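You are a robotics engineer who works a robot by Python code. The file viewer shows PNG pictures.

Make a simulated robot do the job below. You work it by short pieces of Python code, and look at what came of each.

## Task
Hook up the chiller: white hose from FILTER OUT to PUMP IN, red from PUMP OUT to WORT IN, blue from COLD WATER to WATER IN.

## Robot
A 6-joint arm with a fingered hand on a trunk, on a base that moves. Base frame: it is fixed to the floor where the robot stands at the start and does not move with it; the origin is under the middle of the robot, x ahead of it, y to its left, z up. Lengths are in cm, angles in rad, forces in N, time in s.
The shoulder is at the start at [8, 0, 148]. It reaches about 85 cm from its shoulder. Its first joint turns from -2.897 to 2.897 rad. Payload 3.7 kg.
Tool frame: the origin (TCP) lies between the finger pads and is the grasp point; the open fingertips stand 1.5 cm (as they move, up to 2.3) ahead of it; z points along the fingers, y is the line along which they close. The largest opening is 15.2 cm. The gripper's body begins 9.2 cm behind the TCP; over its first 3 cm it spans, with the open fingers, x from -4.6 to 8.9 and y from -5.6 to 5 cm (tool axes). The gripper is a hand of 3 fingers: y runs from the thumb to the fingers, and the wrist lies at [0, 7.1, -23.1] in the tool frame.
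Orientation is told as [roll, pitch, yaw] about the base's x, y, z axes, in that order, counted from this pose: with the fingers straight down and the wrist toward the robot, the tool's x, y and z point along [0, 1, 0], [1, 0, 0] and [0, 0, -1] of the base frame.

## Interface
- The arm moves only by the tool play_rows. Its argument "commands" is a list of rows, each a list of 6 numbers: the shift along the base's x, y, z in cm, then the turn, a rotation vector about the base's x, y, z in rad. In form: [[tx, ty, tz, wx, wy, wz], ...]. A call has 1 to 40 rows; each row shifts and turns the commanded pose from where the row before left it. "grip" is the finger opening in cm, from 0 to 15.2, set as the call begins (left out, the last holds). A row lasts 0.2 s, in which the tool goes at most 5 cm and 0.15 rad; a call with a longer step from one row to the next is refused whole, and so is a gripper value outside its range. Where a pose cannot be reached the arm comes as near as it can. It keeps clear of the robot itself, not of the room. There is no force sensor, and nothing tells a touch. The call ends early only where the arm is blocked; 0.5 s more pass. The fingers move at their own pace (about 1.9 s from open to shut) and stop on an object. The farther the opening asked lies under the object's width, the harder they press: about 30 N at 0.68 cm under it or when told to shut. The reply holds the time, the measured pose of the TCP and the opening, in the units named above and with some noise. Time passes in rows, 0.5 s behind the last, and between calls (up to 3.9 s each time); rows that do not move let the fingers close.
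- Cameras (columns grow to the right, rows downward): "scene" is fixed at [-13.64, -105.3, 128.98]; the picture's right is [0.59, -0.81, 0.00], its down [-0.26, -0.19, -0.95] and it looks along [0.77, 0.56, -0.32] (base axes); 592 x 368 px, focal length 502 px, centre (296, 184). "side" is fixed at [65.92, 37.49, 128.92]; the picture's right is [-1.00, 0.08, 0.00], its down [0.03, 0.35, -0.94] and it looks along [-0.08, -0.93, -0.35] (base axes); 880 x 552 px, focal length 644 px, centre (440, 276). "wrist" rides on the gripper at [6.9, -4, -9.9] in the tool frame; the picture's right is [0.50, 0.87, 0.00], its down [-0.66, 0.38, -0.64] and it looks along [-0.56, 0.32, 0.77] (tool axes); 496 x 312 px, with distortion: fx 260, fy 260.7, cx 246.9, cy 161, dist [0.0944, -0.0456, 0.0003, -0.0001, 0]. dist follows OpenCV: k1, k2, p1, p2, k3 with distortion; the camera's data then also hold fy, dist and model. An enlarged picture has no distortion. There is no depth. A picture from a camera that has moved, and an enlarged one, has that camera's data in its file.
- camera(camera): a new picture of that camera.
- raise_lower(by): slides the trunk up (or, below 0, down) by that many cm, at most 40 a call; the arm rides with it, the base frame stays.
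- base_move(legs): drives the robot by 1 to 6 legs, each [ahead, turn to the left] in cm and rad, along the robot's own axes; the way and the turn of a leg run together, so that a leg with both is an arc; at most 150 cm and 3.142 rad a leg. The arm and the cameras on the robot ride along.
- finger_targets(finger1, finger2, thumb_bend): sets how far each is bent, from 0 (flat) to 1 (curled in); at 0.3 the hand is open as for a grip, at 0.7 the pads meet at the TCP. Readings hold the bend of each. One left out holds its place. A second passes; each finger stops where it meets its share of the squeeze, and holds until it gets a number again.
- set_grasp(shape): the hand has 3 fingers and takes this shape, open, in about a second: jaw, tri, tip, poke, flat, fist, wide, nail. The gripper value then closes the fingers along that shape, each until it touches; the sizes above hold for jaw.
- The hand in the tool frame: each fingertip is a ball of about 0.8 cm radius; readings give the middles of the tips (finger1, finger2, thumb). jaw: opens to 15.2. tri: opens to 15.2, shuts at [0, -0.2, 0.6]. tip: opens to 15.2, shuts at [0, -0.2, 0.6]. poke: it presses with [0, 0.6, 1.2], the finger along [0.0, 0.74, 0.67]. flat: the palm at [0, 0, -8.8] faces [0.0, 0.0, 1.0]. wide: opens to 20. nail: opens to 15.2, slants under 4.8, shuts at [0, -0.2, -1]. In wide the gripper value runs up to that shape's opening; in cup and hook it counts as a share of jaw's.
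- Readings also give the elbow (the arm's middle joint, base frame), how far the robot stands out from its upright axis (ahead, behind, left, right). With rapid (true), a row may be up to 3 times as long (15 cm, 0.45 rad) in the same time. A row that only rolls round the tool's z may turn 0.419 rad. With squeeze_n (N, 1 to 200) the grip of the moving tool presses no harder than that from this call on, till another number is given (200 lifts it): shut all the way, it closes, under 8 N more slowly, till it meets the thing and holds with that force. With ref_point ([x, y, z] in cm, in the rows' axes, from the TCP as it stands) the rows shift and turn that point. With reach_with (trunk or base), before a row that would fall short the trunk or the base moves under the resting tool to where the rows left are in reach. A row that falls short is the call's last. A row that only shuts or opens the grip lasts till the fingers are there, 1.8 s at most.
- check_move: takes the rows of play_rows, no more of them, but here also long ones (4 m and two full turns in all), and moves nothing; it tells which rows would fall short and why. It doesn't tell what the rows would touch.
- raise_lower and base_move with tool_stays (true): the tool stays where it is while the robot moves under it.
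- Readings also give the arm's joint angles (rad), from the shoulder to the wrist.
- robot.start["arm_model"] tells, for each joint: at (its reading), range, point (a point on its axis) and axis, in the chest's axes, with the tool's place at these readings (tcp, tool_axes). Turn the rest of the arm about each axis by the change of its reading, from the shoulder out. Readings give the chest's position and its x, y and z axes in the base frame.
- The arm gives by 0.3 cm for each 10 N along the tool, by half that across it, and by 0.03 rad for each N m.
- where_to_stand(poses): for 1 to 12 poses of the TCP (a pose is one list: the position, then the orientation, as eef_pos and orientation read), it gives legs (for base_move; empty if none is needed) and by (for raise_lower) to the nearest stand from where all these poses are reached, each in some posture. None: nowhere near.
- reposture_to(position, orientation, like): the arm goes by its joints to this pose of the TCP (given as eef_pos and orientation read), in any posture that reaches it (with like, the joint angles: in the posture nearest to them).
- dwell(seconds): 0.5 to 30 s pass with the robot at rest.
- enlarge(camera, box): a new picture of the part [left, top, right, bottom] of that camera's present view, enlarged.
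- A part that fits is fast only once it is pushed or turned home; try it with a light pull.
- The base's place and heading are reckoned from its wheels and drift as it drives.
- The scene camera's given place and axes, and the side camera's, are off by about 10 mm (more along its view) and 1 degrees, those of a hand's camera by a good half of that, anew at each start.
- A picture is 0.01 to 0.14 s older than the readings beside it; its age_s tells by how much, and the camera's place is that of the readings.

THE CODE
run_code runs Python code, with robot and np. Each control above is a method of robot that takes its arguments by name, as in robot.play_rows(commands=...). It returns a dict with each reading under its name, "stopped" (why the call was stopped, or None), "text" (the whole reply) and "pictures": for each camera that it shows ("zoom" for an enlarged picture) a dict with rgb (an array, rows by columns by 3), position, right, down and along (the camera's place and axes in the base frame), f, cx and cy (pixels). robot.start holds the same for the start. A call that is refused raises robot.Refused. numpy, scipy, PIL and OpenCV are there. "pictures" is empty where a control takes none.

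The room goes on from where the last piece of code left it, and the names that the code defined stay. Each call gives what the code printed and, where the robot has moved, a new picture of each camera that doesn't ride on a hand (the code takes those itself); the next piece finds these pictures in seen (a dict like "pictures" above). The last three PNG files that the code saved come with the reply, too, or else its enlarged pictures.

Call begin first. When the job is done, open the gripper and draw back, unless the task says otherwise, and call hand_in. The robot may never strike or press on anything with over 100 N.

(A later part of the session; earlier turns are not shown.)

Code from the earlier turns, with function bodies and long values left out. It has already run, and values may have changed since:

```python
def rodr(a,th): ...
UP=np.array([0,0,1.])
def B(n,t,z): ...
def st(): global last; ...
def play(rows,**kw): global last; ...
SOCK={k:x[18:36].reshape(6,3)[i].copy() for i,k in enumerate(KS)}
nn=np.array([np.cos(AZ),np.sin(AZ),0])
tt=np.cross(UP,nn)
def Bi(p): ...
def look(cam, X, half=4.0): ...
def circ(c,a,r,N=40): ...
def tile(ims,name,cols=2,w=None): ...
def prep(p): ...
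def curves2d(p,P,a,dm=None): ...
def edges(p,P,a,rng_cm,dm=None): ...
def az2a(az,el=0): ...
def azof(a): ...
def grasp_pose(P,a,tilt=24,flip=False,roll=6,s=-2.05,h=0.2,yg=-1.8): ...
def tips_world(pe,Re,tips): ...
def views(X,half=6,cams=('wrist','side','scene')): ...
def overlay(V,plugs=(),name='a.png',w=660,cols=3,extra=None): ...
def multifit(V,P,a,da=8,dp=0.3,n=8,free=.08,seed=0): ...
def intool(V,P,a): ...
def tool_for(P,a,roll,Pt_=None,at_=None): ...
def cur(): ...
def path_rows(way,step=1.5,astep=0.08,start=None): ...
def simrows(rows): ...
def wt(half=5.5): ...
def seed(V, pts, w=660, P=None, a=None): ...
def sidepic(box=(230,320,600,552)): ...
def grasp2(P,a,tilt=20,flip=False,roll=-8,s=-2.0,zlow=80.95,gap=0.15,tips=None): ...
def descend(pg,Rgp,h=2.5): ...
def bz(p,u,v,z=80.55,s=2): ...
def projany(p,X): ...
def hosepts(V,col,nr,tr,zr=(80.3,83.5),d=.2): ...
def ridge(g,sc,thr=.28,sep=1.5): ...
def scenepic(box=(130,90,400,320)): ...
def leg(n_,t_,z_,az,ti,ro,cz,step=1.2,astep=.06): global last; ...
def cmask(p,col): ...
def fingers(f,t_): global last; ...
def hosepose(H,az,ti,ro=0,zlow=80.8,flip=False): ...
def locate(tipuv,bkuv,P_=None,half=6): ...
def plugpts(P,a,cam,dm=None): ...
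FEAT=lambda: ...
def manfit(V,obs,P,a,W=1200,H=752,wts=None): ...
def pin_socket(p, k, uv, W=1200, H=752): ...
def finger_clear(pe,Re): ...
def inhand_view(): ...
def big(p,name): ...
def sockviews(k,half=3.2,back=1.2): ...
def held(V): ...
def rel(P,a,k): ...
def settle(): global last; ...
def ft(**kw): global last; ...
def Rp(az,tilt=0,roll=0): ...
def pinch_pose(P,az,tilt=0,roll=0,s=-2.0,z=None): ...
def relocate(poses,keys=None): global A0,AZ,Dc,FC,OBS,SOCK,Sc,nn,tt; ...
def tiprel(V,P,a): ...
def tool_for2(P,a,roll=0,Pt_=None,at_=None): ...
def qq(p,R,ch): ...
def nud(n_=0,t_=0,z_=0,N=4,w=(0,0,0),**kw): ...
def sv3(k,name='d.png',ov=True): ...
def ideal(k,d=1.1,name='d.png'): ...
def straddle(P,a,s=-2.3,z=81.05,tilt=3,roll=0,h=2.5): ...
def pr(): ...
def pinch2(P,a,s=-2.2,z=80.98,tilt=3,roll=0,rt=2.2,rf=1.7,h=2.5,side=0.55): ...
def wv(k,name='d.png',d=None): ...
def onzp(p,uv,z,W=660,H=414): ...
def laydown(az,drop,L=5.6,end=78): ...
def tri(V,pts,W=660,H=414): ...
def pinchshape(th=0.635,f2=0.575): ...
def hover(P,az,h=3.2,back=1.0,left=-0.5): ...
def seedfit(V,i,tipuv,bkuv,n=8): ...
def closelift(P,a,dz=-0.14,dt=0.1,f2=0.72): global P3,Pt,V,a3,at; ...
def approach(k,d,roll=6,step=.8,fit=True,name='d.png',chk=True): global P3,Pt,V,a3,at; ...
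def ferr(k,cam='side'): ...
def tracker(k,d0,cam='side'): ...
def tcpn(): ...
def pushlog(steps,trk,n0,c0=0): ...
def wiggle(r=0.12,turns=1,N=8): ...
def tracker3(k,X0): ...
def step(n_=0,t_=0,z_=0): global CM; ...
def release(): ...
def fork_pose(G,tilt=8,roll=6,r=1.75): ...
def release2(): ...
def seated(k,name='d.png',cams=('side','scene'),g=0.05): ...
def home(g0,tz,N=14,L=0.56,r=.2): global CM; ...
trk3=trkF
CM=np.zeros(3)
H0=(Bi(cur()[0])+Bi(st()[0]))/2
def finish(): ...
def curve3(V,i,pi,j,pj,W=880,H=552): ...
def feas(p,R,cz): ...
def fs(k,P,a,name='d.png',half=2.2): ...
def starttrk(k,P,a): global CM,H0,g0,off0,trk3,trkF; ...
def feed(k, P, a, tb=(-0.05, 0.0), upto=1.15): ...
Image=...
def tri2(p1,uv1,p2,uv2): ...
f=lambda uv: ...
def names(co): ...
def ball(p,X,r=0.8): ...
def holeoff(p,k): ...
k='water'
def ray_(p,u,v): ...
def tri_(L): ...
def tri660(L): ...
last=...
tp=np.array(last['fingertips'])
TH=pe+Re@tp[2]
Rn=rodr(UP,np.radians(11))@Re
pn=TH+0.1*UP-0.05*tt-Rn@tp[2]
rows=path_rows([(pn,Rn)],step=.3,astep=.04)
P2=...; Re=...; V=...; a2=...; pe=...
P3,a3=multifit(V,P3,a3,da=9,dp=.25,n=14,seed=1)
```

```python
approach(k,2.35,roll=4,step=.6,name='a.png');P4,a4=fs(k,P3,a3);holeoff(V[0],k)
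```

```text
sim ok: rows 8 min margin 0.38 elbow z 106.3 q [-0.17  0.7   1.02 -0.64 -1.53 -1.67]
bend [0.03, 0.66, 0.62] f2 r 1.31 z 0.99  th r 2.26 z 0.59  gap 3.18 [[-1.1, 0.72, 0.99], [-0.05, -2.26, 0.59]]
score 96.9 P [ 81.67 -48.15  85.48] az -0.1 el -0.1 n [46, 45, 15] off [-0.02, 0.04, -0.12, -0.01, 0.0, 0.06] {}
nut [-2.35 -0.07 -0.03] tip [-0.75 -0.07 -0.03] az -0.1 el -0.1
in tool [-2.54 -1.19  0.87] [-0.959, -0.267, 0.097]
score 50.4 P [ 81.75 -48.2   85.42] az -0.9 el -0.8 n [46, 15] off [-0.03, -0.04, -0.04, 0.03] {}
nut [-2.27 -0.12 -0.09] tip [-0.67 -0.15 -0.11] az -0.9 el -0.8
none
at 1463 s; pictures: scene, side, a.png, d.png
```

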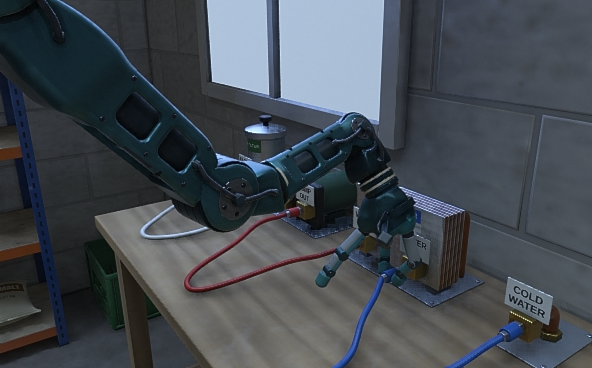

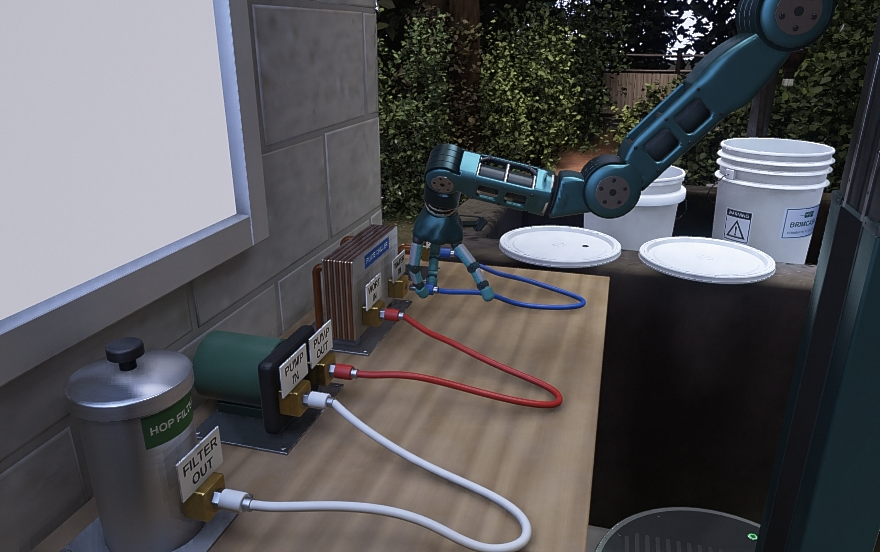

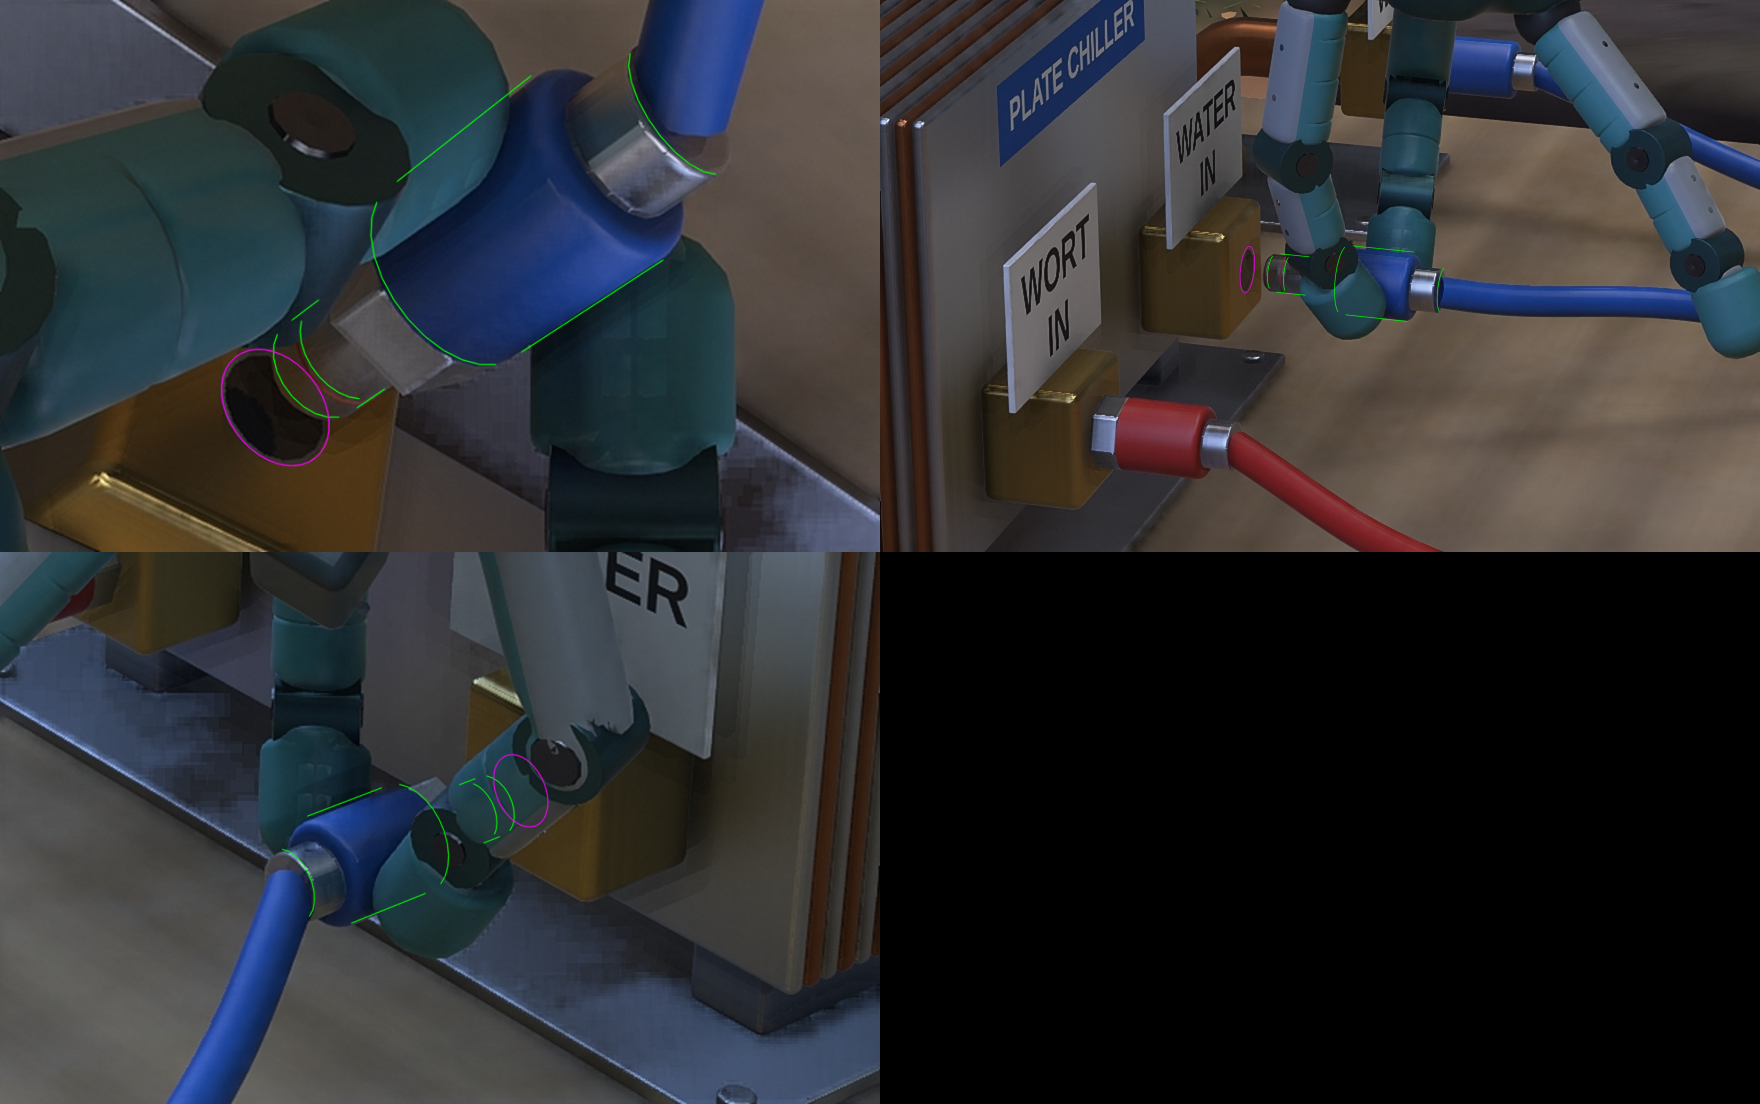

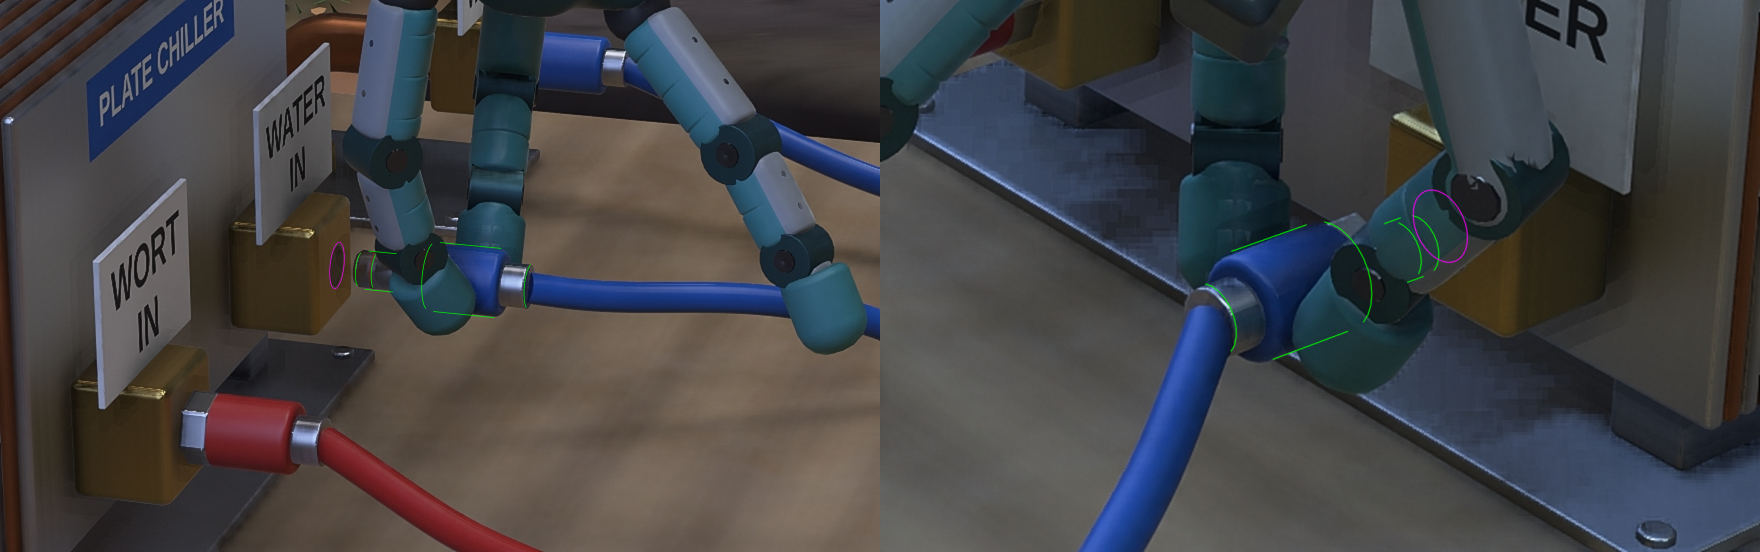

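```python
Pm=(P3+P4)/2;am=(a3+a4)/2;am/=np.linalg.norm(am)
P5=feed(k,Pm,am,tb=(-0.01,0.0));pr()
overlay([look('wrist',SOCK[k]-1.6*nn,4.2),ferr(k),ferr(k,'scene')],[],'b.png',w=880,cols=2)
```

```text
g0 2.31 ferrule rel [-5.91 -0.07 -0.03]
cmd [0.35 0.08 0.06] hand [0.28 0.06 0.13] plug [0.31 0.06 0.05] 0.01 [0.96, 0.95]
cmd [0.7  0.11 0.07] hand [0.72 0.14 0.08] plug [0.68 0.1  0.05] 0.01 [0.98, 0.96]
cmd [1.05 0.11 0.09] hand [0.97 0.02 0.2 ] plug [0.95 0.05 0.16] 0.01 [0.97, 0.95]
cmd [1.26 0.15 0.02] hand [1.17 0.03 0.2 ] plug [1.1  0.08 0.08] 0.0 [0.93, 0.95]
cmd [1.32 0.16 0.02] hand [1.16 0.13 0.16] plug [1.17 0.16 0.05] 0.0 [0.96, 0.94]
bend [0.03, 0.66, 0.62] f2 r 1.31 z 0.99  th r 2.26 z 0.59  gap 3.18 [[-1.1, 0.72, 0.99], [-0.05, -2.26, 0.59]]
at 1467 s; pictures: scene, side, b.png
```

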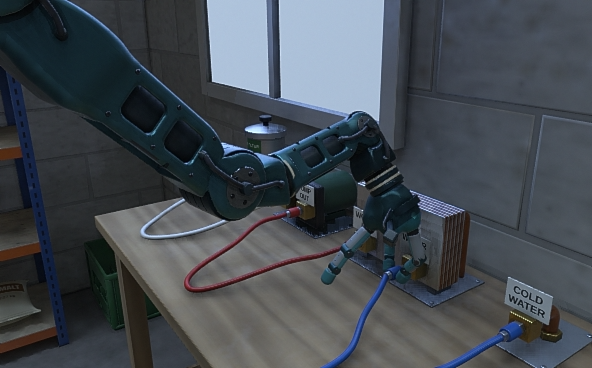

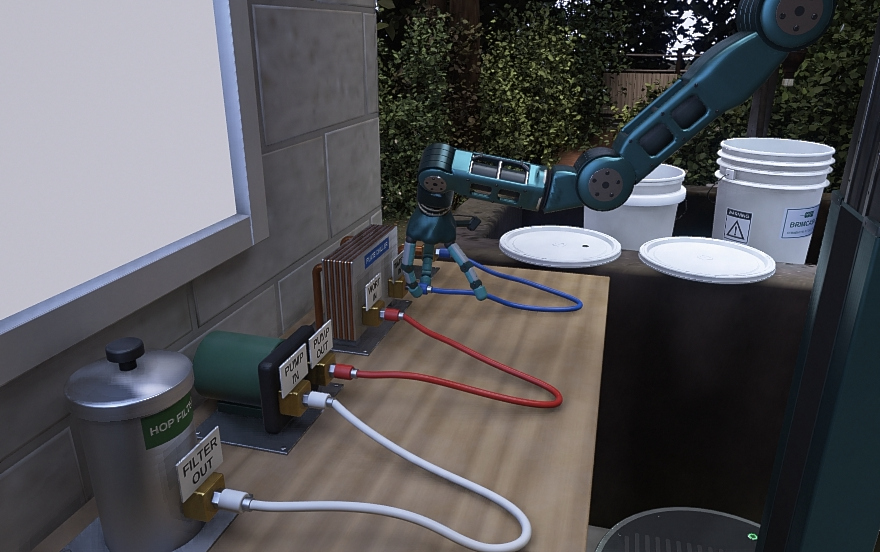

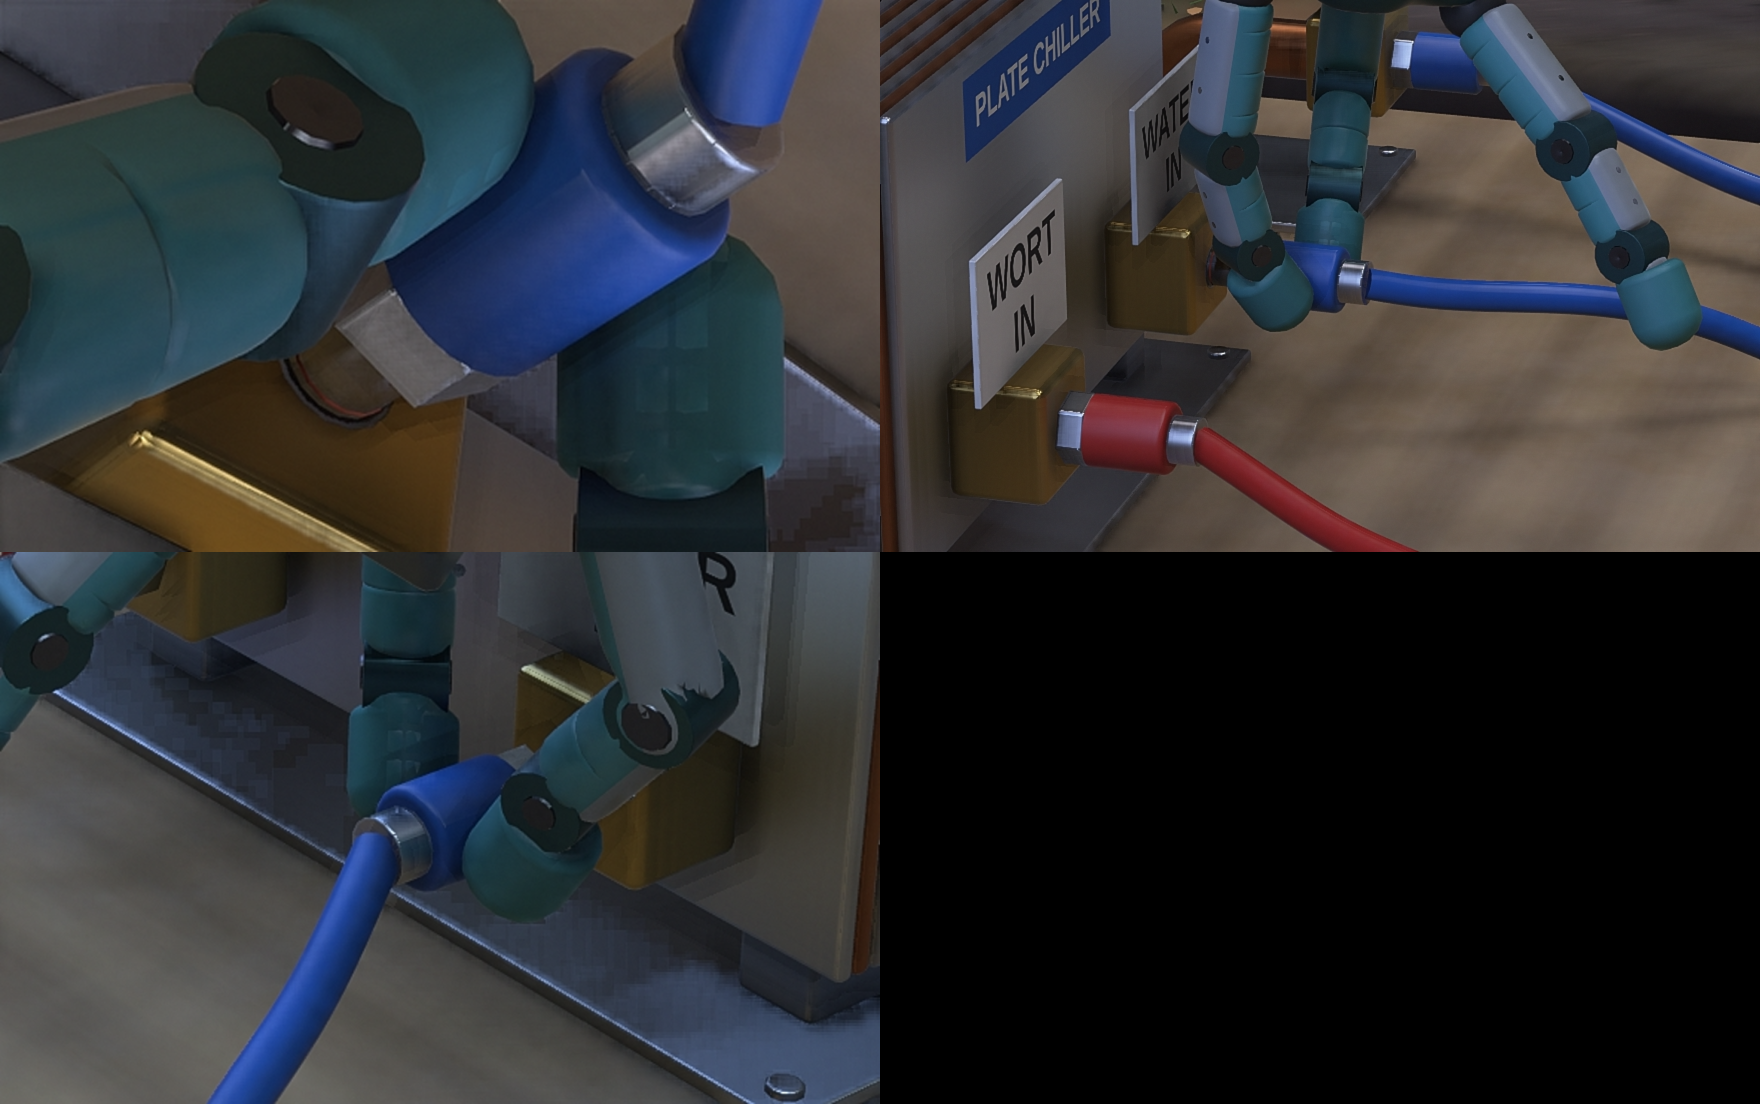

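```python
starttrk(k,P5,am);step(.3,-.03);step(.3);step(.25);home(g0,(-0.04,0.0),N=12,r=.2);pr()
overlay([look('wrist',SOCK[k]-1.6*nn,4.2),ferr(k),ferr(k,'scene')],[],'b.png',w=880,cols=2)
```

```text
g0 1.14 ferrule rel [-4.74  0.09  0.02]
cmd [ 0.3  -0.03  0.  ] hand [ 0.31 -0.04 -0.12] plug [ 0.14 -0.5  -0.16] 0.01 [0.93, 0.93]
cmd [ 0.6  -0.03  0.  ] hand [ 0.55 -0.1  -0.12] plug [ 0.41 -0.46 -0.09] 0.01 [0.94, 0.93]
cmd [ 0.85 -0.03  0.  ] hand [ 0.8   0.07 -0.  ] plug [ 0.54 -0.29 -0.09] 0.01 [0.95, 0.92]
cmd [ 0.85 -0.03  0.  ] lag [ 0.06 -0.09  0.  ] plug [ 0.54 -0.29 -0.09] gap 0.60 0.01 [0.95, 0.92] [[-0.87, 0.56, 0.86], [0.05, -2.45, 0.73]]
cmd [1.15 0.09 0.05] lag [ 0.24 -0.08  0.15] plug [ 0.68  0.09 -0.01] gap 0.46 0.0 [0.97, 0.96] [[-0.99, 0.58, 0.94], [0.0, -2.46, 0.68]]
cmd [1.45 0.01 0.06] lag [ 0.23 -0.26  0.14] plug [ 0.78 -0.23  0.11] gap 0.36 0.02 [0.97, 0.93] [[-0.77, 0.38, 0.73], [-0.01, -2.6, 0.69]]
cmd [ 1.75  0.13 -0.01] lag [ 0.23 -0.07  0.08] plug [0.99 0.06 0.07] gap 0.15 0.01 [0.94, 0.95] [[-0.86, 0.52, 0.73], [-0.01, -2.37, 0.81]]
cmd [ 2.05  0.07 -0.05] lag [ 0.34 -0.07  0.25] plug [ 1.13 -0.01  0.06] gap 0.01 0.01 [0.95, 0.96] [[-0.79, 0.52, 0.84], [0.08, -2.38, 0.48]]
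cmd [ 2.27  0.05 -0.08] lag [ 0.52 -0.08  0.18] plug [ 1.13 -0.01 -0.  ] gap 0.01 0.0 [0.96, 0.96] [[-0.87, 0.58, 0.77], [0.08, -2.38, 0.48]]
cmd [ 2.31  0.03 -0.08] lag [ 0.55 -0.09  0.18] plug [ 1.14 -0.03 -0.  ] gap 0.00 0.0 [0.97, 0.94] [[-0.87, 0.58, 0.77], [0.08, -2.38, 0.48]]
HOME
bend [0.03, 0.68, 0.61] f2 r 1.04 z 0.77  th r 2.38 z 0.48  gap 3.12 [[-0.87, 0.58, 0.77], [0.08, -2.38, 0.48]]
at 1488 s; pictures: scene, side, b.png
```

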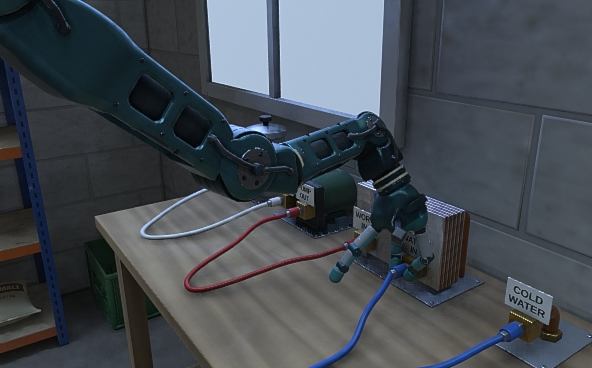

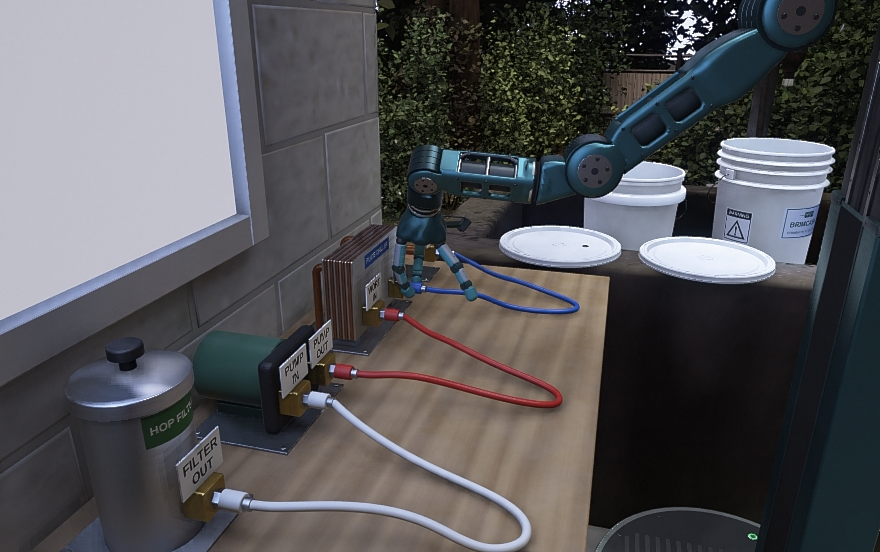

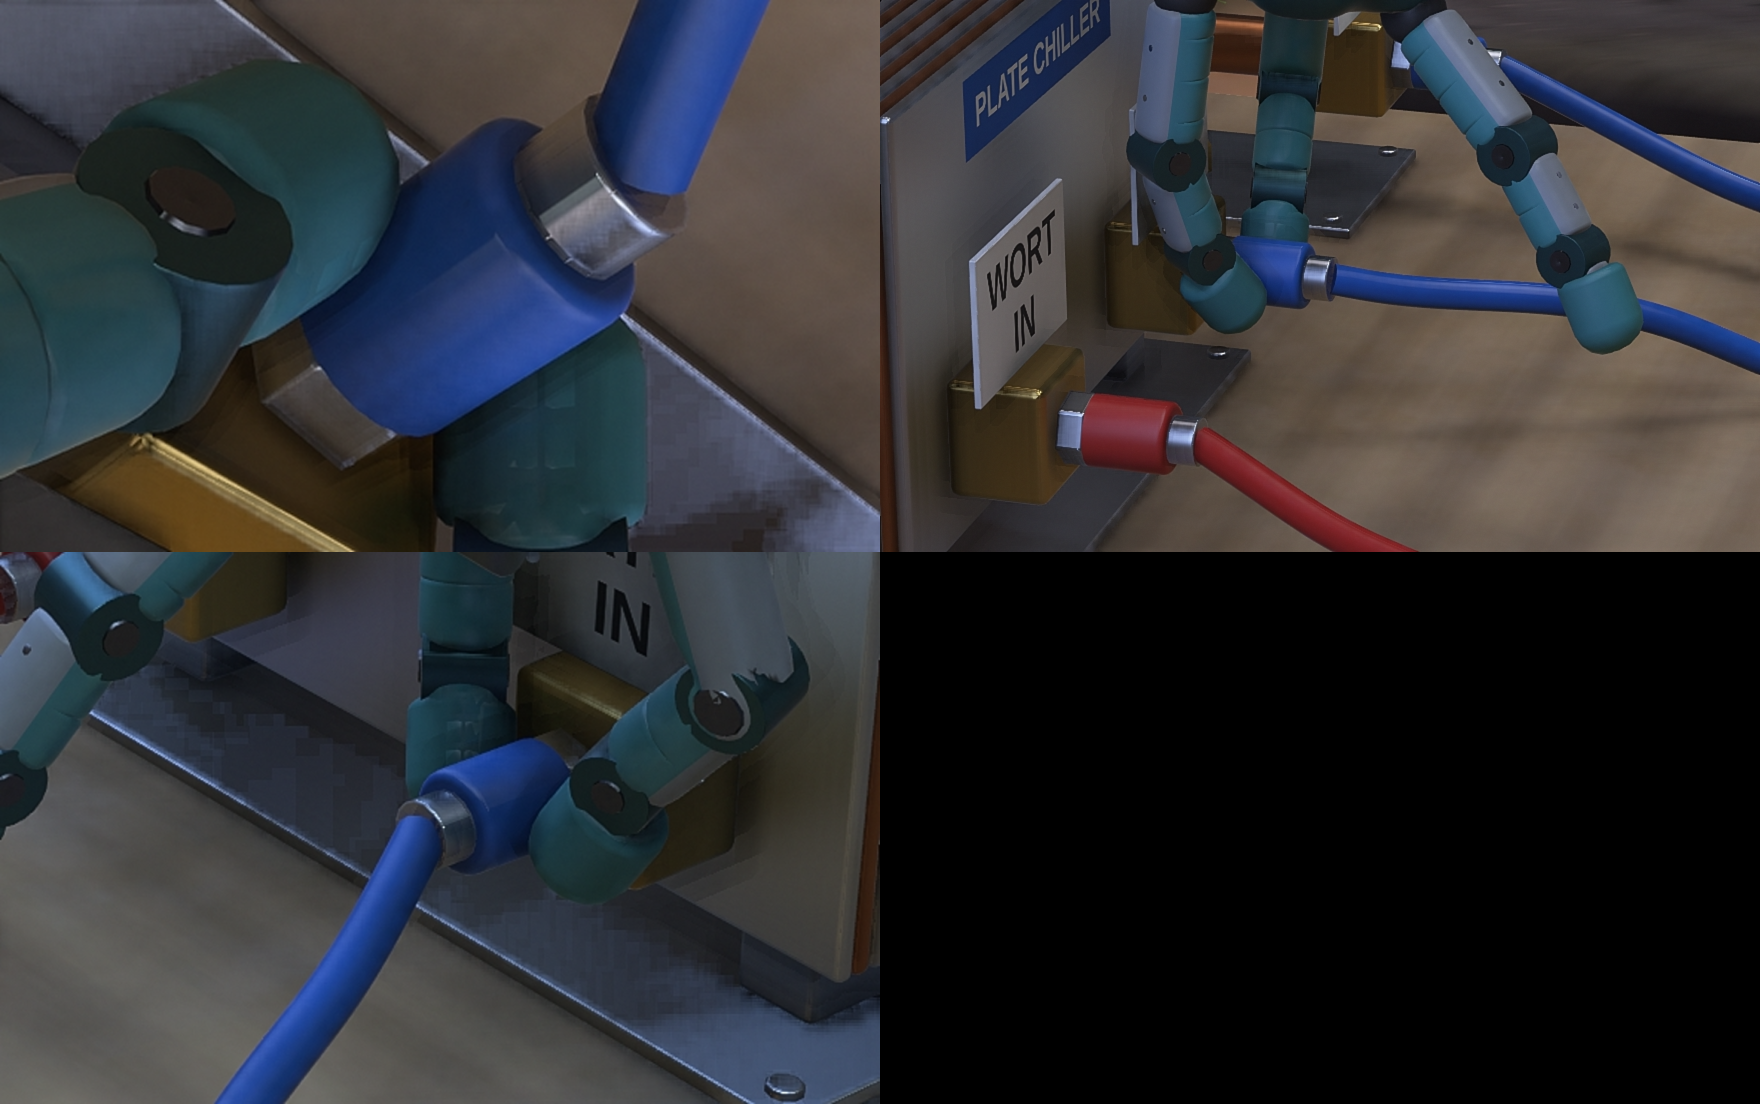

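```python
h=(Bi(cur()[0])+Bi(st()[0]))/2-H0;lag=CM-h
step(-lag[0]-0.1,-lag[1]/2,-lag[2]/2);step(-0.25)
x=trk3()[0];print('gap after pull',g0-x[0])
if g0-x[0]<0.06:
    step(0.25);release2()
    print(trk3())
    Vb,P3,a3=seated(k,name='d.png',cams=('wrist','side','scene'))
```

```text
cmd [ 1.67  0.08 -0.17] hand [ 1.76  0.1  -0.38] plug [ 1.13 -0.    0.02] 0.0 [0.97, 0.94]
cmd [ 1.42  0.08 -0.17] hand [ 1.63  0.03 -0.39] plug [1.14 0.   0.02] 0.0 [0.95, 0.95]
gap after pull 0.0009585263664759758
cmd [ 1.67  0.08 -0.17] hand [ 1.59  0.03 -0.37] plug [ 1.14 -0.    0.03] 0.0 [0.94, 0.95]
bend [0.03, 0.61, 0.62] f2 r 2.21 z 1.11  th r 2.69 z 0.81  gap 4.27 [[-1.9, 1.12, 1.11], [0.0, -2.69, 0.81]]
(array([ 1.11, -0.03, -0.06]), 0.0, [0.96, 0.95])
score 125.2 P [ 84.11 -48.15  85.53] az -3.1 el 2.5 n [30, 57, 67] off [0.01, 0.07, 0.07, -0.03, -0.02, 0.03] {}
nut [ 0.09 -0.07  0.02] tip [ 1.68 -0.16  0.09] az -3.1 el 2.5
at 1498 s; pictures: scene, side, d.png
```

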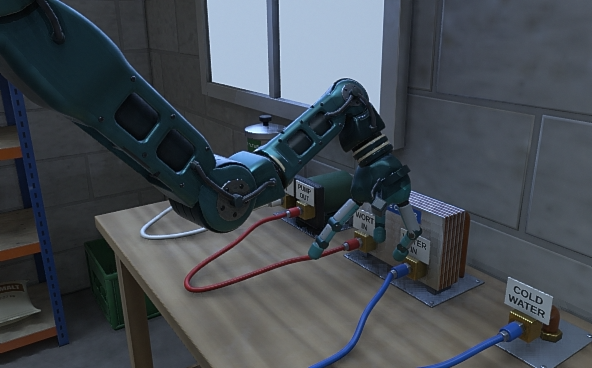

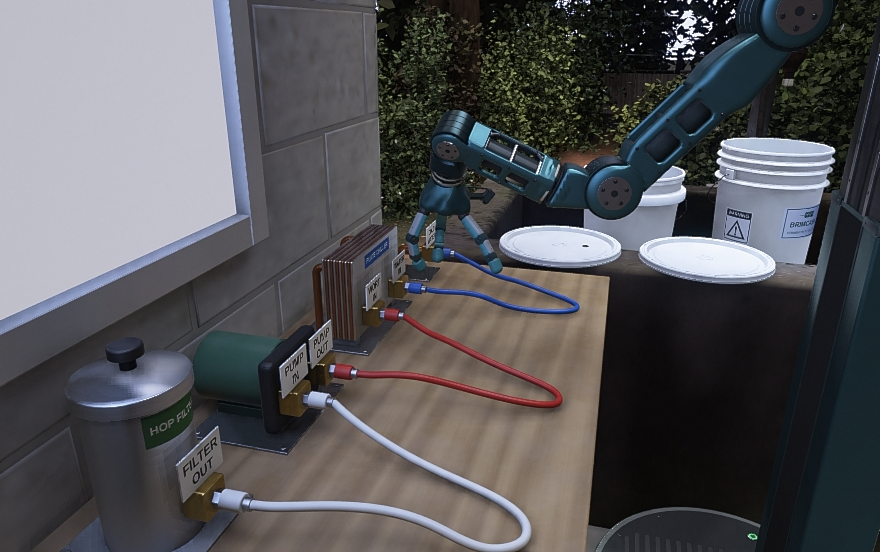

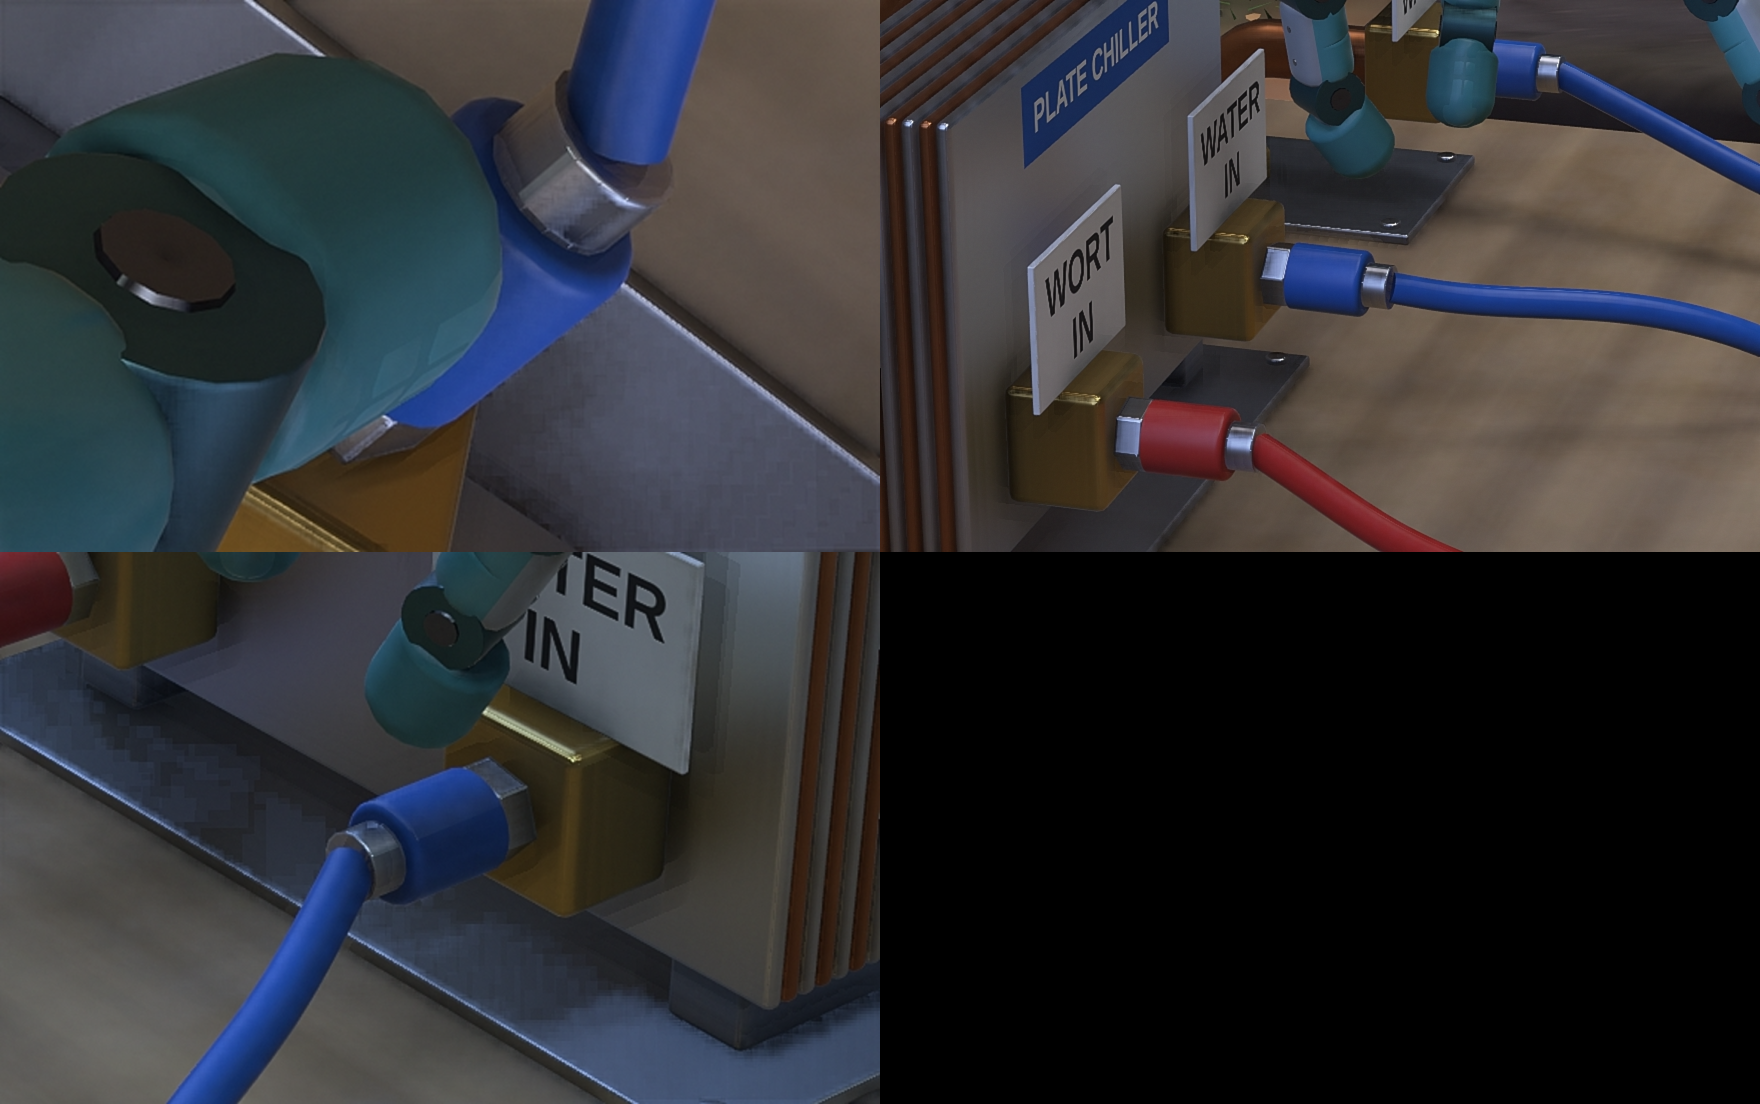

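```python
rows=[[*(-1.2*nn+1.0*UP),0,0,0]]*10
if simrows(rows):play(rows)
last=robot.raise_lower(by=12)
last=robot.set_grasp(shape='jaw')
last=robot.dwell(seconds=8)
print(Bi(np.array(last['eef_pos'])),last['gripper_width'],trk3())
ims=[]
for kk in SOCK:
    Vb=[look(c,SOCK[kk]-1.6*nn,2.5) for c in ('side','scene')]
    print(kk,end=' ');P_,a_=multifit(Vb,SOCK[kk]-0.05*nn,nn,da=2,dp=.08,n=4);rel(P_,a_,kk)
    ims.append(Vb)
overlay([v[0] for v in ims],[],'a.png');overlay([v[1] for v in ims],[],'b.png')
```

```text
IK fails at [ 71.45 -47.56  96.52] [-0.21  0.51  1.79 -0.73 -2.01 -2.02]
[ 77.58 -47.49 103.59] 15.11 (array([ 1.11, -0.03, -0.06]), 0.0, [0.95, 0.94])
filter score 107.4 P [84.01 13.22 85.53] az 1.7 el 1.6 n [62, 60] off [-0.0, 0.0, -0.01, 0.01] {}
nut [-0.03  0.    0.05] tip [1.57 0.05 0.09] az 1.7 el 1.6
pin score 121.6 P [84.08 -6.76 85.48] az -0.7 el -0.1 n [69, 72] off [0.0, 0.0, -0.05, -0.03] {}
nut [ 0.05 -0.1  -0.02] tip [ 1.65 -0.12 -0.02] az -0.7 el -0.1
pout score 108.0 P [ 84.06 -14.74  85.49] az -1.8 el 0.8 n [57, 62] off [0.01, -0.01, -0.01, -0.0] {}
nut [ 0.02 -0.11 -0.  ] tip [ 1.62 -0.16  0.02] az -1.8 el 0.8
wort score 103.8 P [ 84.09 -35.07  85.51] az -0.6 el 0.3 n [54, 64] off [0.02, -0.06, -0.01, 0.05] {}
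nut [0.05 0.01 0.01] tip [ 1.65 -0.01  0.02] az -0.6 el 0.3
water score 107.6 P [ 84.08 -48.16  85.53] az -3.5 el 2.8 n [59, 67] off [0.05, -0.03, 0.01, 0.01] {}
nut [ 0.05 -0.08  0.02] tip [ 1.65 -0.18  0.1 ] az -3.5 el 2.8
cold score 100.5 P [ 84.11 -69.67  85.62] az -2.6 el 4.4 n [55, 67] off [0.05, -0.07, 0.02, 0.06] {}
nut [ 0.06 -0.    0.12] tip [ 1.66 -0.08  0.24] az -2.6 el 4.4
at 1509 s; pictures: scene, side, a.png, b.png
```

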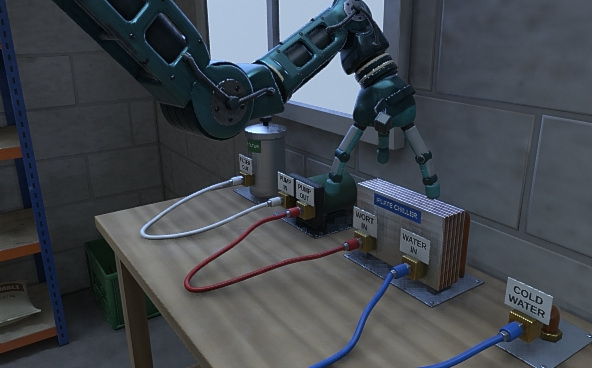

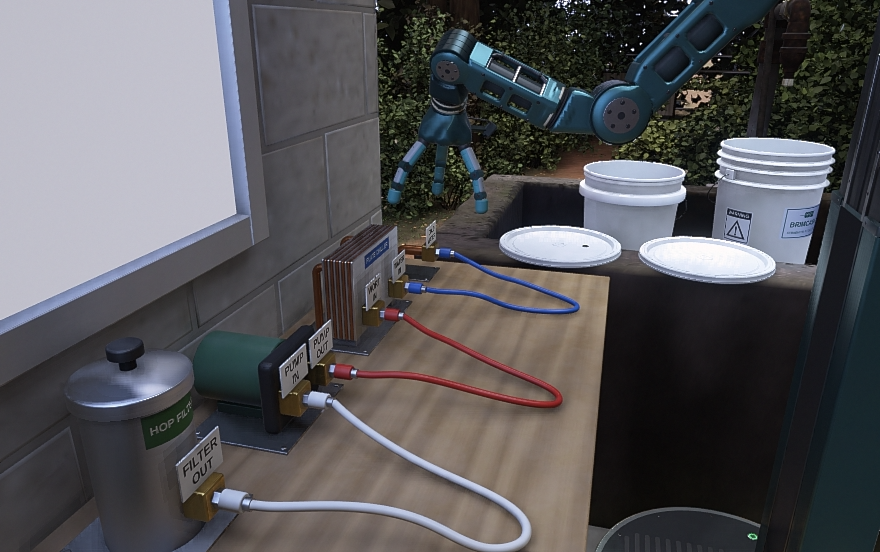

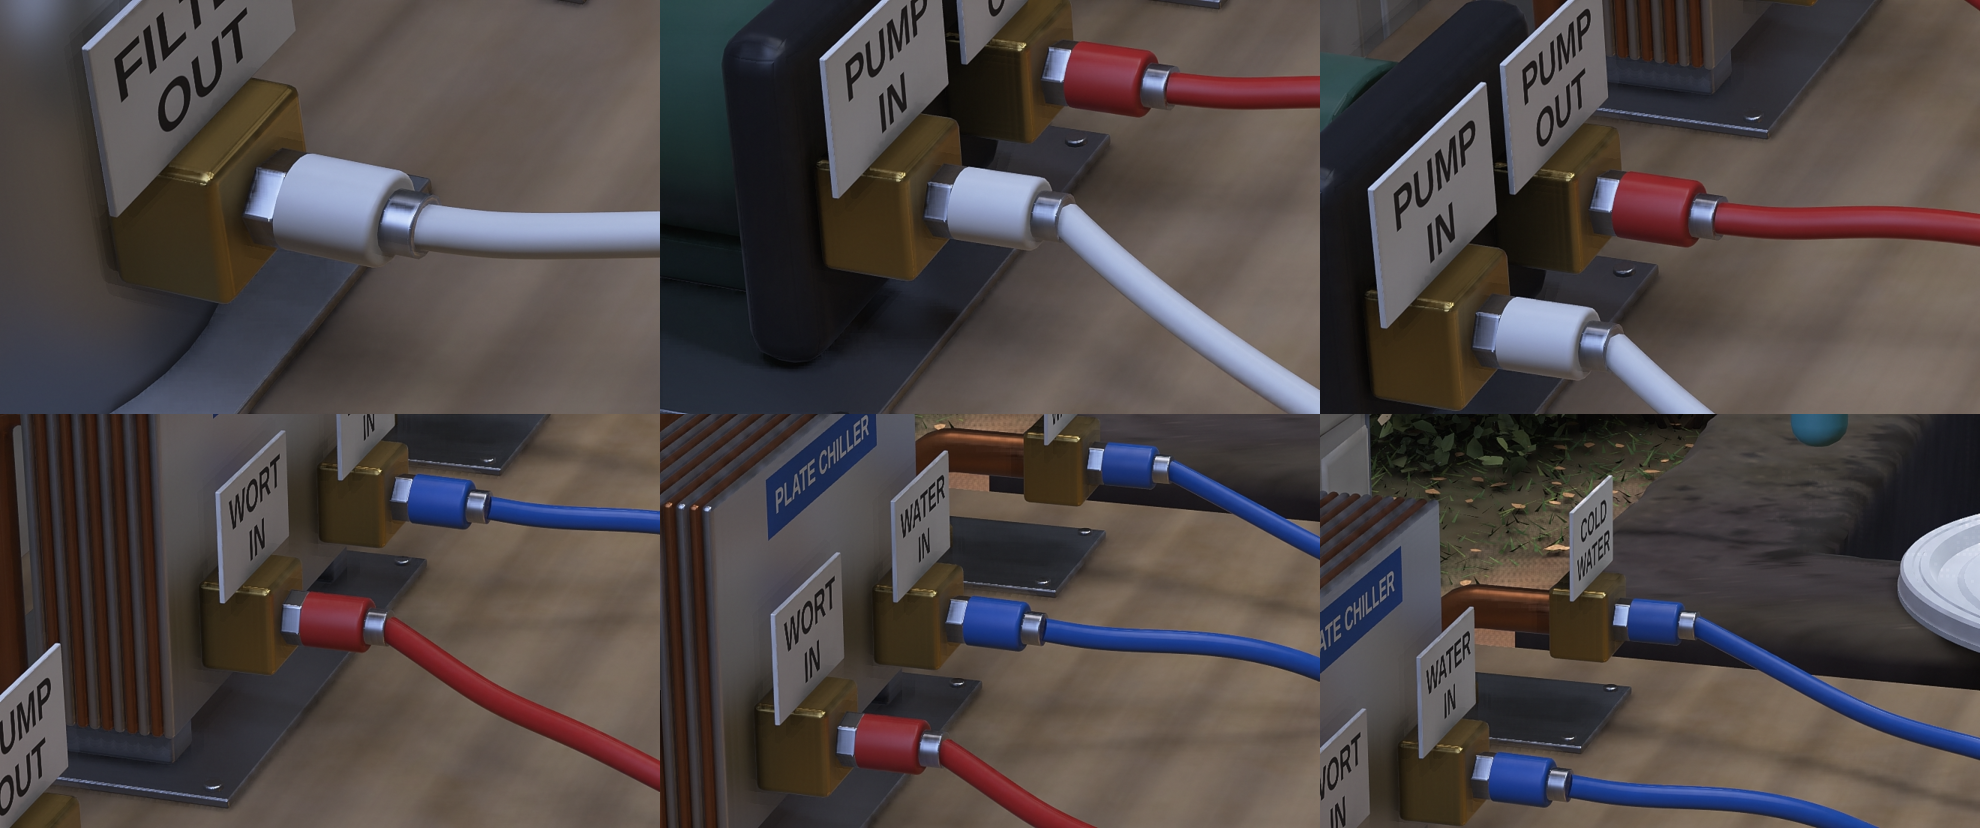

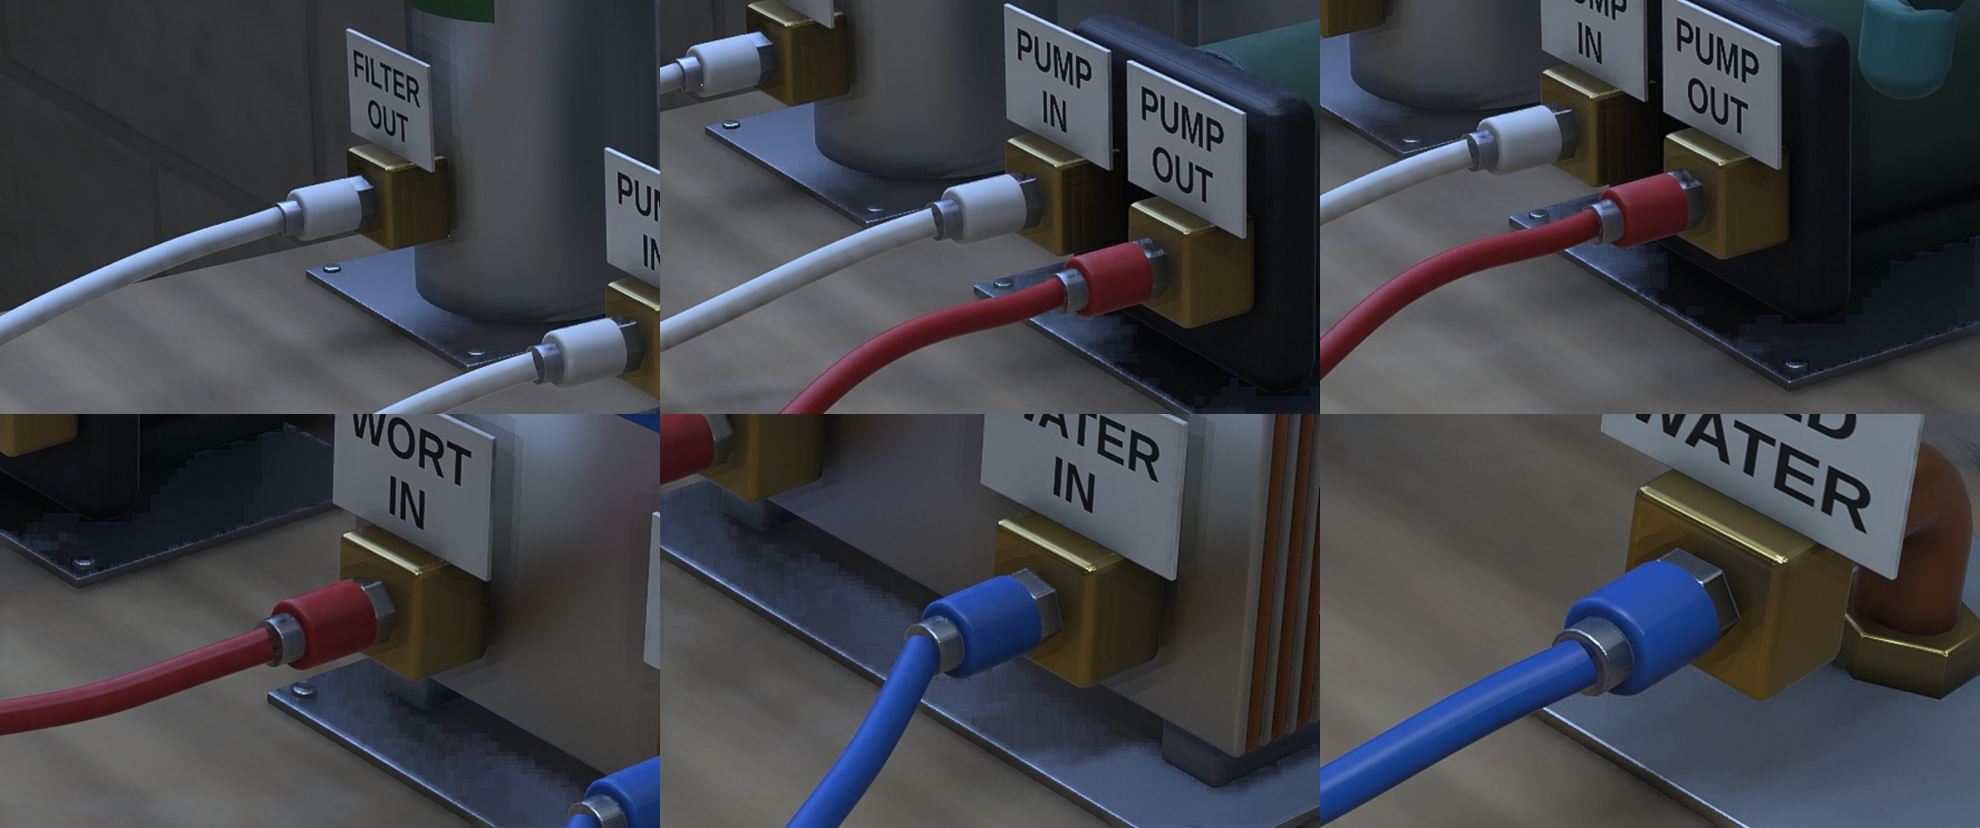

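```python
print(last['trunk travel left (down, up)'])
p0,R0_=st()
Rn=Rp(20,10,0)
pn=B(62,-50,103)
rows=path_rows([(p0+2*UP,R0_),(pn,Rn)],step=1.5,astep=.06,start=(p0,R0_))
if simrows(rows):play(rows)
last=robot.raise_lower(by=6)
last=robot.dwell(seconds=3)
print(Bi(np.array(last['eef_pos'])),last['gripper_width'],last['stopped'])
for kk in SOCK:
    Vb=[look(c,SOCK[kk]-1.6*nn,2.5) for c in ('side','scene')]
    print(kk,end=' ');P_,a_=multifit(Vb,SOCK[kk]-0.05*nn,nn,da=2,dp=.08,n=4);rel(P_,a_,kk)
tile([Image.fromarray(np.asarray(robot.start['pictures'][c]['rgb'])) for c in ('side','scene')],'a.png',cols=2,w=880) if False else None
from PIL import Image as _I
_I.fromarray(np.asarray(robot.start['pictures']['side']['rgb'])).save('a.png');_I.fromarray(np.asarray(robot.start['pictures']['scene']['rgb'])).save('b.png')
```

```text
[-81.0, 3.0]
sim ok: rows 13 min margin 0.18 elbow z 110.9 q [-0.16  0.02  2.25 -0.47 -1.6  -2.42]
[ 61.82 -49.96 105.98] 15.11 None
filter score 107.3 P [84.03 13.2  85.5 ] az 2.7 el 1.6 n [63, 62] off [-0.04, 0.04, -0.06, -0.03] {}
nut [-0.01 -0.02  0.02] tip [1.58 0.06 0.06] az 2.7 el 1.6
pin score 73.9 P [84.11 -6.81 85.42] az 1.9 el 1.1 n [63, 24] off [-0.05, 0.01, -0.09, -0.02] {}
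nut [ 0.08 -0.15 -0.08] tip [ 1.68 -0.09 -0.05] az 1.9 el 1.1
pout score 106.1 P [ 84.08 -14.76  85.47] az -1.7 el 0.7 n [67, 63] off [0.01, -0.0, -0.04, -0.02] {}
nut [ 0.03 -0.13 -0.03] tip [ 1.63 -0.18 -0.01] az -1.7 el 0.7
wort score 101.7 P [ 84.08 -35.07  85.52] az -0.4 el 0.4 n [58, 66] off [0.0, -0.05, -0.01, 0.04] {}
nut [0.05 0.   0.02] tip [ 1.65 -0.01  0.03] az -0.4 el 0.4
water score 109.1 P [ 84.08 -48.17  85.53] az -3.5 el 2.9 n [59, 68] off [0.05, -0.03, 0.0, 0.0] {}
nut [ 0.06 -0.09  0.02] tip [ 1.66 -0.19  0.1 ] az -3.5 el 2.9
cold score 101.5 P [ 84.12 -69.7   85.6 ] az -3.6 el 3.9 n [55, 67] off [0.07, -0.07, 0.05, 0.06] {}
nut [ 0.07 -0.03  0.1 ] tip [ 1.67 -0.13  0.21] az -3.6 el 3.9
at 1516 s; pictures: scene, side, a.png, b.png
```

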